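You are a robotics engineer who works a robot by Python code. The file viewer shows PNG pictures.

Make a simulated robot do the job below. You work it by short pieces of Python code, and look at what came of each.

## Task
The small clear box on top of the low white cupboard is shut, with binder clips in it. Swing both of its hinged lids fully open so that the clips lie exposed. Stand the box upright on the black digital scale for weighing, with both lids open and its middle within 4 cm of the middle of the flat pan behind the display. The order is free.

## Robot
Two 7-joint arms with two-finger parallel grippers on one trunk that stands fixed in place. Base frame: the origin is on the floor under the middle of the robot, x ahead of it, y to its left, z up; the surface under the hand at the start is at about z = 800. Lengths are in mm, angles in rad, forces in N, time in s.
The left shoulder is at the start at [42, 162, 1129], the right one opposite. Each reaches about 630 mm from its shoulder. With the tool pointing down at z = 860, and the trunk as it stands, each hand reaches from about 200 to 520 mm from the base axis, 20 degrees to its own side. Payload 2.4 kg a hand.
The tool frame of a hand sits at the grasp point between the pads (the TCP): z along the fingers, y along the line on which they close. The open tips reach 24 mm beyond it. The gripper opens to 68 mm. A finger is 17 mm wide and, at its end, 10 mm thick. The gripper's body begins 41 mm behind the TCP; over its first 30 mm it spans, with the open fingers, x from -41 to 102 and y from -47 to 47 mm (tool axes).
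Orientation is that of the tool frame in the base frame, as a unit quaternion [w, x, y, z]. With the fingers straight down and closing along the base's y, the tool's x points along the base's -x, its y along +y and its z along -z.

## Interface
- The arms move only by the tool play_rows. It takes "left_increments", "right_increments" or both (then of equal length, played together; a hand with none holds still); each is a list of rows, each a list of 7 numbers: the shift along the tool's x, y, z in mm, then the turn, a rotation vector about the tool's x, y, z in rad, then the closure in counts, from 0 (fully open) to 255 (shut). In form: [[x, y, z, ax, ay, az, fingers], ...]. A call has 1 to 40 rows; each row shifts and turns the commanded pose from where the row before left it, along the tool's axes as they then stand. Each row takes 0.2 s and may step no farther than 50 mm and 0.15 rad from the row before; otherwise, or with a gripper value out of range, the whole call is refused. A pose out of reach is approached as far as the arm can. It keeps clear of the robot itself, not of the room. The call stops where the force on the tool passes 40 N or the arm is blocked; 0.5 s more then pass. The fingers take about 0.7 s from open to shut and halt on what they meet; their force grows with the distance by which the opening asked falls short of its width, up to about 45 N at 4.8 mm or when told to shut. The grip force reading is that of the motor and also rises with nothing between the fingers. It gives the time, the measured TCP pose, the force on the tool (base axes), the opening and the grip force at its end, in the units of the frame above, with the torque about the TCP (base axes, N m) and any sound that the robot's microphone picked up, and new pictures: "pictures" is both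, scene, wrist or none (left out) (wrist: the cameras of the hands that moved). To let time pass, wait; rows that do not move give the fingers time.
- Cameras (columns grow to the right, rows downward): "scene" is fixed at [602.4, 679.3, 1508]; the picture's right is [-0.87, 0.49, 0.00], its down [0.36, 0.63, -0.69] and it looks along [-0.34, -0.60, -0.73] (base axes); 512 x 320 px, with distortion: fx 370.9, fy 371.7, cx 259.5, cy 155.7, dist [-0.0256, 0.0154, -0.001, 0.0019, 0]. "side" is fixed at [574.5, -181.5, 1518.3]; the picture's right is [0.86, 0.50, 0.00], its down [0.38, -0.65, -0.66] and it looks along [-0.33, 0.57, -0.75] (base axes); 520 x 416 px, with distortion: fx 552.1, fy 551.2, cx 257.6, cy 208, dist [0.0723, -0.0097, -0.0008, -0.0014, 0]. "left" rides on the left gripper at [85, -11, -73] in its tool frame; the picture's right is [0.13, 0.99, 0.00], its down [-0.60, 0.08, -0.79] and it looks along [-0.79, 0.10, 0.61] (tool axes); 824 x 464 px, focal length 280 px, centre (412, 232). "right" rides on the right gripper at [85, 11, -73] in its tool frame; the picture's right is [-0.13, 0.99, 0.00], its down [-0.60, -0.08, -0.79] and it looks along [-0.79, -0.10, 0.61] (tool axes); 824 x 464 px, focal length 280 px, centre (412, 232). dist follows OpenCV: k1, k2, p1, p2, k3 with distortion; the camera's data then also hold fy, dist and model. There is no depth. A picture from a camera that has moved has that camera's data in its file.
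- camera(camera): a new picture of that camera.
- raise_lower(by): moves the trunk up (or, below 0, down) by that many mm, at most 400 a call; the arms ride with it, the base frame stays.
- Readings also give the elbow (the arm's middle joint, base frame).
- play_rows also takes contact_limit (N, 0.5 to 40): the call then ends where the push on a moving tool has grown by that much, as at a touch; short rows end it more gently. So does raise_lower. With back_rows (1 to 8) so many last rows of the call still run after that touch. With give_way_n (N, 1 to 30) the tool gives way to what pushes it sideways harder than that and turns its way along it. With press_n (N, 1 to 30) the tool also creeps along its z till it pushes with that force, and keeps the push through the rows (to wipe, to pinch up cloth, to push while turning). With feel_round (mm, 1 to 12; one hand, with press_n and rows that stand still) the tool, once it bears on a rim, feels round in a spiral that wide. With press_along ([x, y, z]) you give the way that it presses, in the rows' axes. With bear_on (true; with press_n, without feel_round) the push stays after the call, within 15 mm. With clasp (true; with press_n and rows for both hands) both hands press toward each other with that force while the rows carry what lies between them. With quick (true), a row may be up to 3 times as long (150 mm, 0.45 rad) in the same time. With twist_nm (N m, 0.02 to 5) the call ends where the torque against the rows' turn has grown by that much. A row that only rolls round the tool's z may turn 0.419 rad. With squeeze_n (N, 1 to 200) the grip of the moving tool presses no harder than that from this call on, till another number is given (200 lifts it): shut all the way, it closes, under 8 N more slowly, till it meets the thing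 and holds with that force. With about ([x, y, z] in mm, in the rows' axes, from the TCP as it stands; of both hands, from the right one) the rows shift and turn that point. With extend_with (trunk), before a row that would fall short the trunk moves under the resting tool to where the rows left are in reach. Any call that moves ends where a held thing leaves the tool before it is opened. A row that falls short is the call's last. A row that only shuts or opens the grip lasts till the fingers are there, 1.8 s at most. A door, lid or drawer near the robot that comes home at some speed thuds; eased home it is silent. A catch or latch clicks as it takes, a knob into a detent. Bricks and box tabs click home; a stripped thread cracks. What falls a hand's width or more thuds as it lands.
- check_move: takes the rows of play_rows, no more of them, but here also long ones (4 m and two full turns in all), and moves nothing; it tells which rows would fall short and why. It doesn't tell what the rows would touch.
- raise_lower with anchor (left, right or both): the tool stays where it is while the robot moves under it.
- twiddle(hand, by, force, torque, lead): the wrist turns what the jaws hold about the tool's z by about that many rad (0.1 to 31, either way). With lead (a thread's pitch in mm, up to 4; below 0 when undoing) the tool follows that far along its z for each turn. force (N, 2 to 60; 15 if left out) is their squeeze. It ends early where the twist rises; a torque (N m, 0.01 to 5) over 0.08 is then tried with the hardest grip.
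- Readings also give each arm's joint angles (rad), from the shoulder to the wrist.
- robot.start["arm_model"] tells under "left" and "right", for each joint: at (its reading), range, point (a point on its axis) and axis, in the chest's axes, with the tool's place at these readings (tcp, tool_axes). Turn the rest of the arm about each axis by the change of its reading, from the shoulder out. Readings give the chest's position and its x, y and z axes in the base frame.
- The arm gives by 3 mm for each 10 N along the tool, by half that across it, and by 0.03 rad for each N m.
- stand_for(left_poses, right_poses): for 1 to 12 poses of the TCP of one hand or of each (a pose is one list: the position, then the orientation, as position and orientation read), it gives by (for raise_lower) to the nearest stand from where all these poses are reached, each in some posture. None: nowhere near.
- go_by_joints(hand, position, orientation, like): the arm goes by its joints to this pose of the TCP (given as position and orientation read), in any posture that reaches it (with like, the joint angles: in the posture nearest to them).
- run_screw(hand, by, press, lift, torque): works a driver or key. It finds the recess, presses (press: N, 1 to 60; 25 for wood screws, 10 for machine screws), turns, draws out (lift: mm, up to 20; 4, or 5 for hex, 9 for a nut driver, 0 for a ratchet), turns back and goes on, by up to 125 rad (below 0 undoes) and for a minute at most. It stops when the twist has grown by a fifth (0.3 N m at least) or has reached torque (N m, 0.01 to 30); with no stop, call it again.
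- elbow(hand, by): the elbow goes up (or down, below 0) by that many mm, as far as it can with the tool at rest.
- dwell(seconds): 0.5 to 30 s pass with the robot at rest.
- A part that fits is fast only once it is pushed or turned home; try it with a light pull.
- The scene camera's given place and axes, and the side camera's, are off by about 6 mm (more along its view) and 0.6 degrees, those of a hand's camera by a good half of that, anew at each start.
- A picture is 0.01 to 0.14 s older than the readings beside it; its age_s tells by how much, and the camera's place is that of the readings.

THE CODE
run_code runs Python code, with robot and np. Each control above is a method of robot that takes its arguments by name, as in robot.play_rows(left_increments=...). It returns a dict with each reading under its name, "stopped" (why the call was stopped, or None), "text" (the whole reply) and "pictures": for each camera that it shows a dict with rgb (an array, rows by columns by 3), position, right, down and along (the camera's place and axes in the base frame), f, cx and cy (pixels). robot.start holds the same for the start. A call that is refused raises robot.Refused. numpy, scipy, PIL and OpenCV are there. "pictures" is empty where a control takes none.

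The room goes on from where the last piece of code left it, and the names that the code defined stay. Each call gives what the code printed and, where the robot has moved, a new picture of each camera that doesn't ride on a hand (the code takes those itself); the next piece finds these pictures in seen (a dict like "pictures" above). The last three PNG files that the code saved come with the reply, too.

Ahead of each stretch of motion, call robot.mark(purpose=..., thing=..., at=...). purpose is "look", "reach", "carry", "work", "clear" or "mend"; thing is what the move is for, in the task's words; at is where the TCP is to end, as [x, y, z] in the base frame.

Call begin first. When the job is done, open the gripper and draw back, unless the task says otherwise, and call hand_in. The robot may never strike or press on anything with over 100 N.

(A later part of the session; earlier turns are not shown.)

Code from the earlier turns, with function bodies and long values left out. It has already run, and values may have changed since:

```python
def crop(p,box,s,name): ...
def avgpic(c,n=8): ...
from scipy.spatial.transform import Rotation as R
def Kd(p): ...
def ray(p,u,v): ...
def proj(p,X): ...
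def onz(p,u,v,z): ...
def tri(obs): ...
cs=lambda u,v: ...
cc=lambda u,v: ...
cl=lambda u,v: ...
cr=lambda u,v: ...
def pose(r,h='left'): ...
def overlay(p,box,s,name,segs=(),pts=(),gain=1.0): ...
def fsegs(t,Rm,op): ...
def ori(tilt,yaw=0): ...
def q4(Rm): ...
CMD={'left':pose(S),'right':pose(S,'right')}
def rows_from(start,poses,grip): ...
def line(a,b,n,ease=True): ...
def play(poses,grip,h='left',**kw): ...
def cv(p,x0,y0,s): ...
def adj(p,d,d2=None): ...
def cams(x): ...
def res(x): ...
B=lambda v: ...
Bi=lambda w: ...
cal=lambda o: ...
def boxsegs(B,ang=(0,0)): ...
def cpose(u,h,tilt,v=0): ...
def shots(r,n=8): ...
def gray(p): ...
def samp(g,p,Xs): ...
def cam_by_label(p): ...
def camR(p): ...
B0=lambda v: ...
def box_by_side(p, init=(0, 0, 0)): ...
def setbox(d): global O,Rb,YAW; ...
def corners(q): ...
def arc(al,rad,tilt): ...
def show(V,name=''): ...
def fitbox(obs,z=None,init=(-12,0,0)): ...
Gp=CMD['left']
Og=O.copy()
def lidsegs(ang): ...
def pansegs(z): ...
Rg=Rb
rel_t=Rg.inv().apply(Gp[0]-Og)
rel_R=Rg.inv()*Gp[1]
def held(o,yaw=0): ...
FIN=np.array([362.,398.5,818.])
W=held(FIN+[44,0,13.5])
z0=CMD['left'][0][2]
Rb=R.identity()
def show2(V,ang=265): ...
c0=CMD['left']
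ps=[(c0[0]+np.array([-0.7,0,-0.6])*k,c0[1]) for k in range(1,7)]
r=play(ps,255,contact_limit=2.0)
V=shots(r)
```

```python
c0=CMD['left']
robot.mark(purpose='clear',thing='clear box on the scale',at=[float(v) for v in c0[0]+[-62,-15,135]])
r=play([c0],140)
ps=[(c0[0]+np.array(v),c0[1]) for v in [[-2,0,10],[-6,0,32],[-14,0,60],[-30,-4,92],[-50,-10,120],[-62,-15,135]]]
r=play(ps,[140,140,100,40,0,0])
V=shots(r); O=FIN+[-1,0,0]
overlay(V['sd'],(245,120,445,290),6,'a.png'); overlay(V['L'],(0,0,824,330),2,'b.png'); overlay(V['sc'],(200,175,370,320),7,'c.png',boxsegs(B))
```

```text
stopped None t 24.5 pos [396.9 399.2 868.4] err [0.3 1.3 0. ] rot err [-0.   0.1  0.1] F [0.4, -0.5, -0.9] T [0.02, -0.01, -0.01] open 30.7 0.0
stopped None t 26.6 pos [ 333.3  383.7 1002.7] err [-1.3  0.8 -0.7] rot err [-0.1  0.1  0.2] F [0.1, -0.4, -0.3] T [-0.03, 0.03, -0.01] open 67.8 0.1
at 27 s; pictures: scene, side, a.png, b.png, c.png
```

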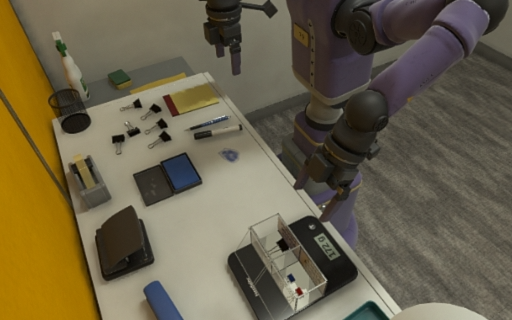

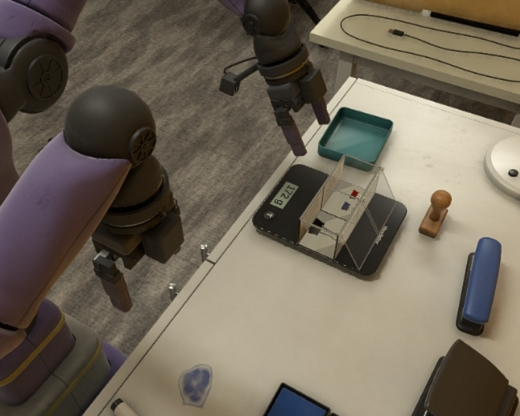

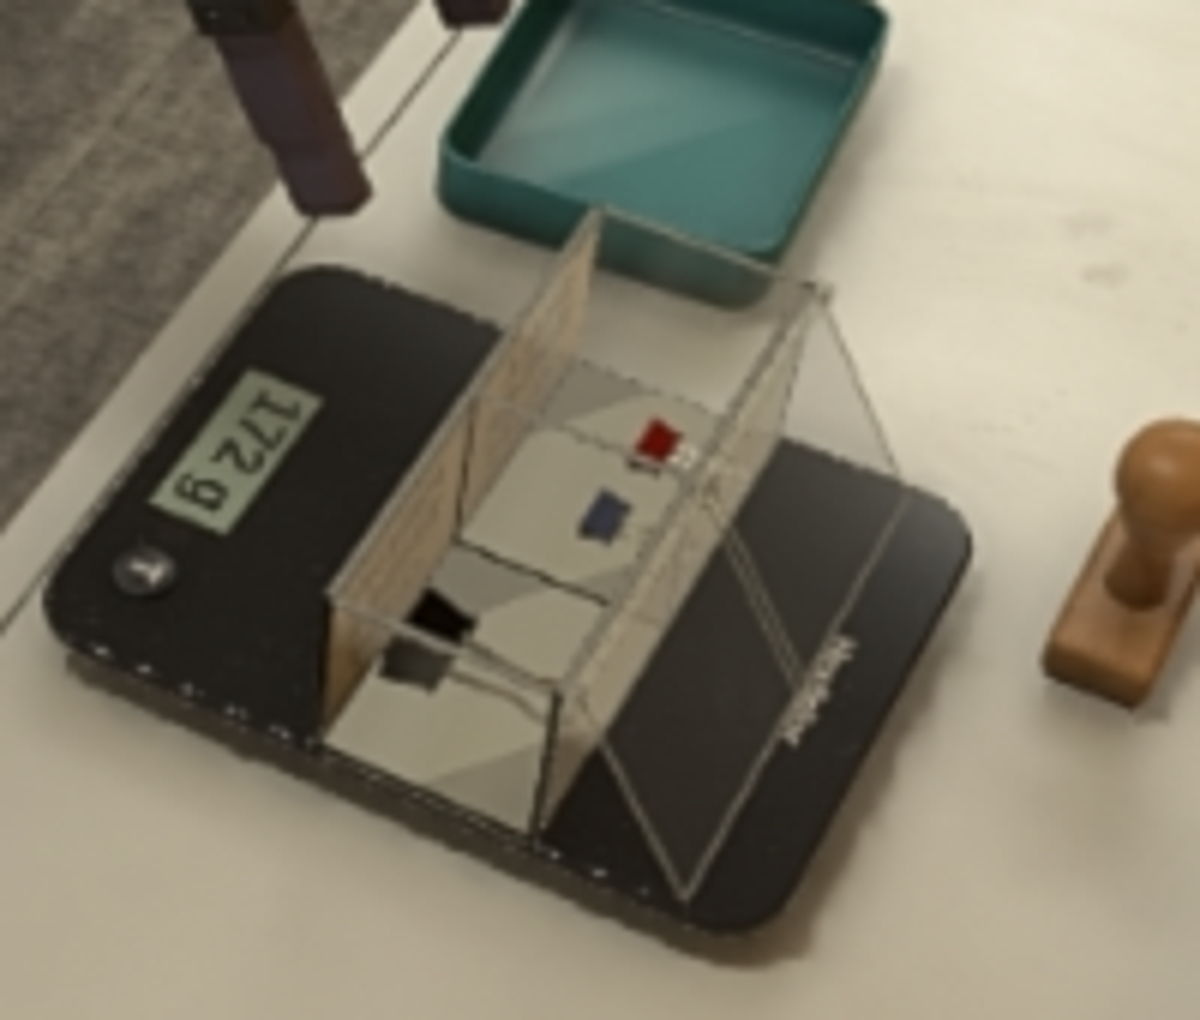

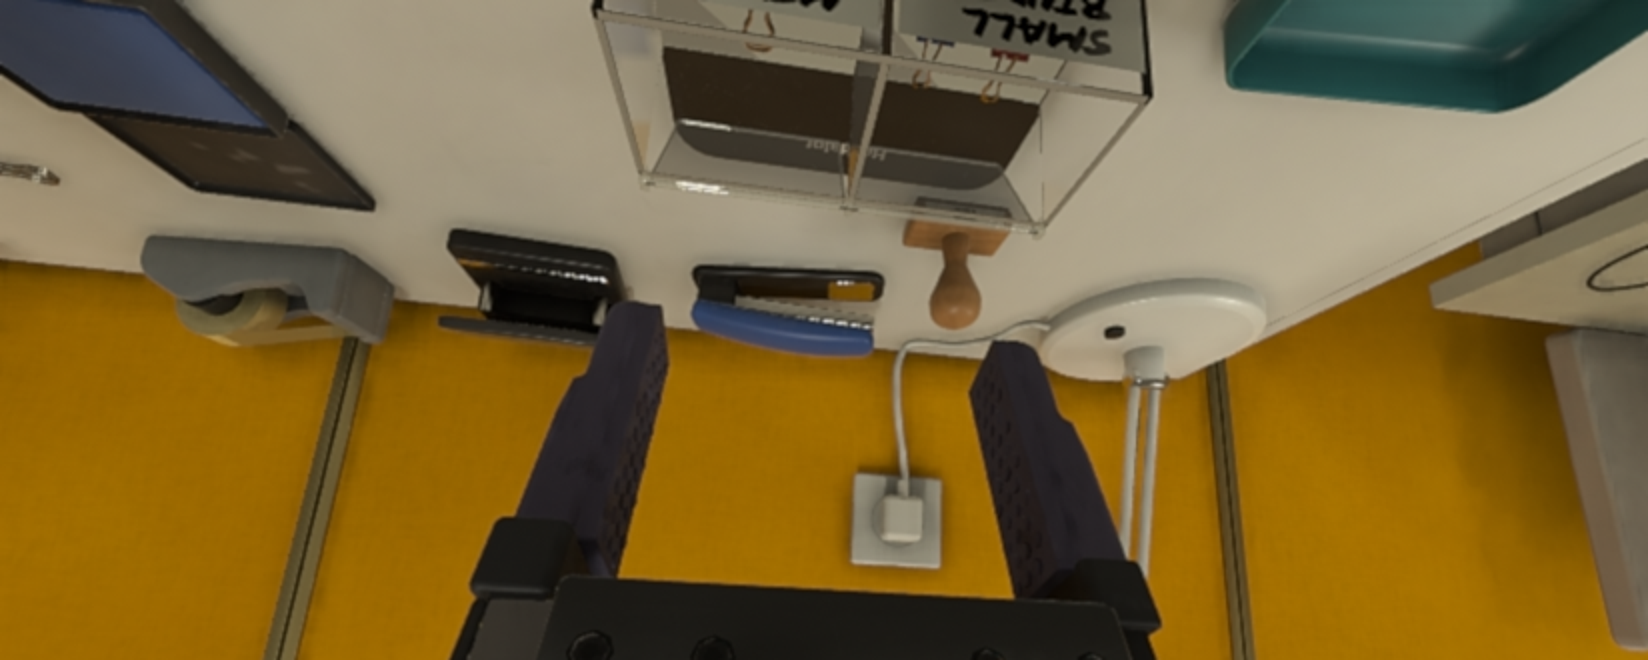

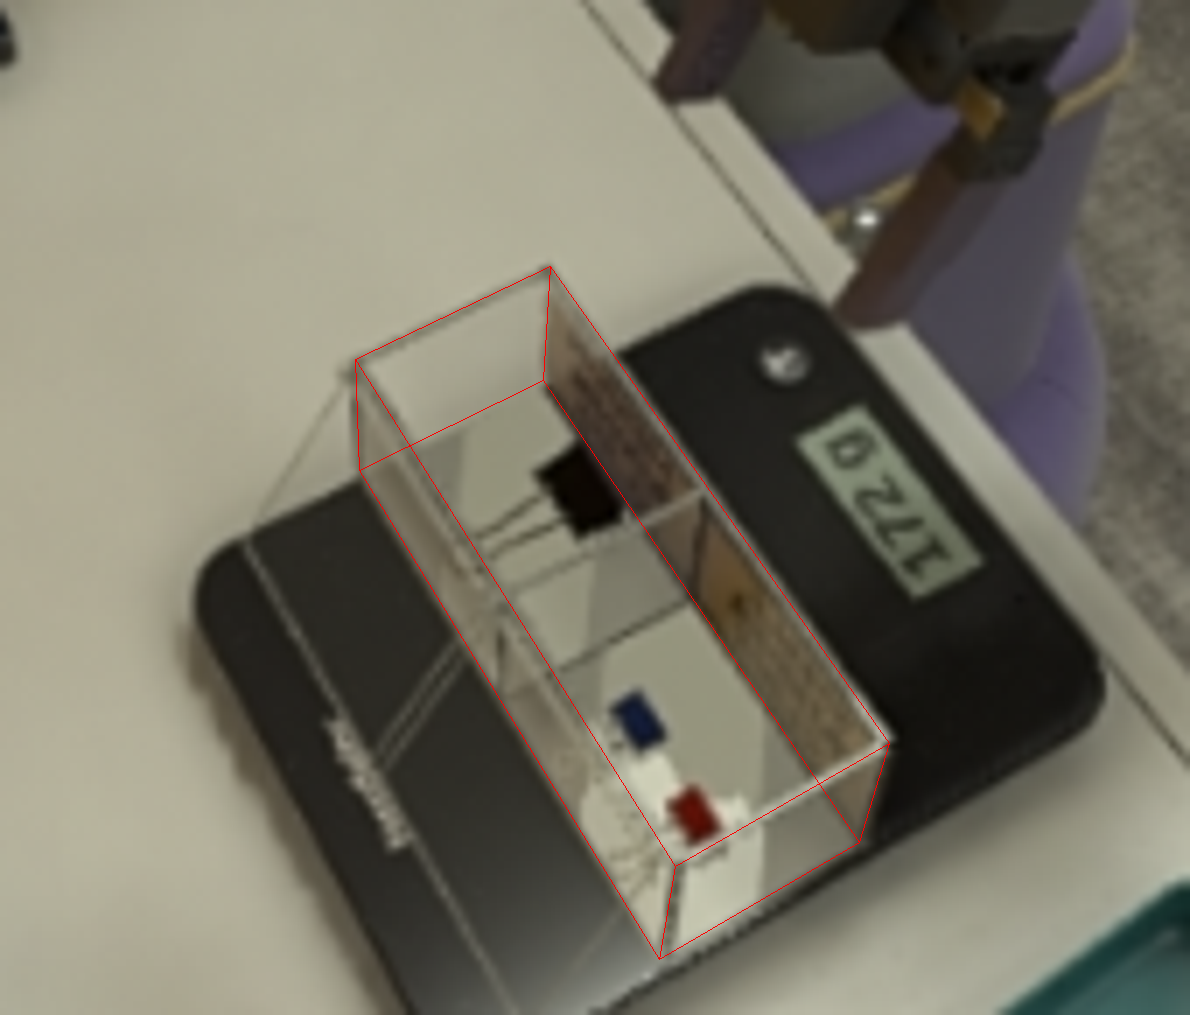

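Request:
hand_in()

```text
Handed in.
```

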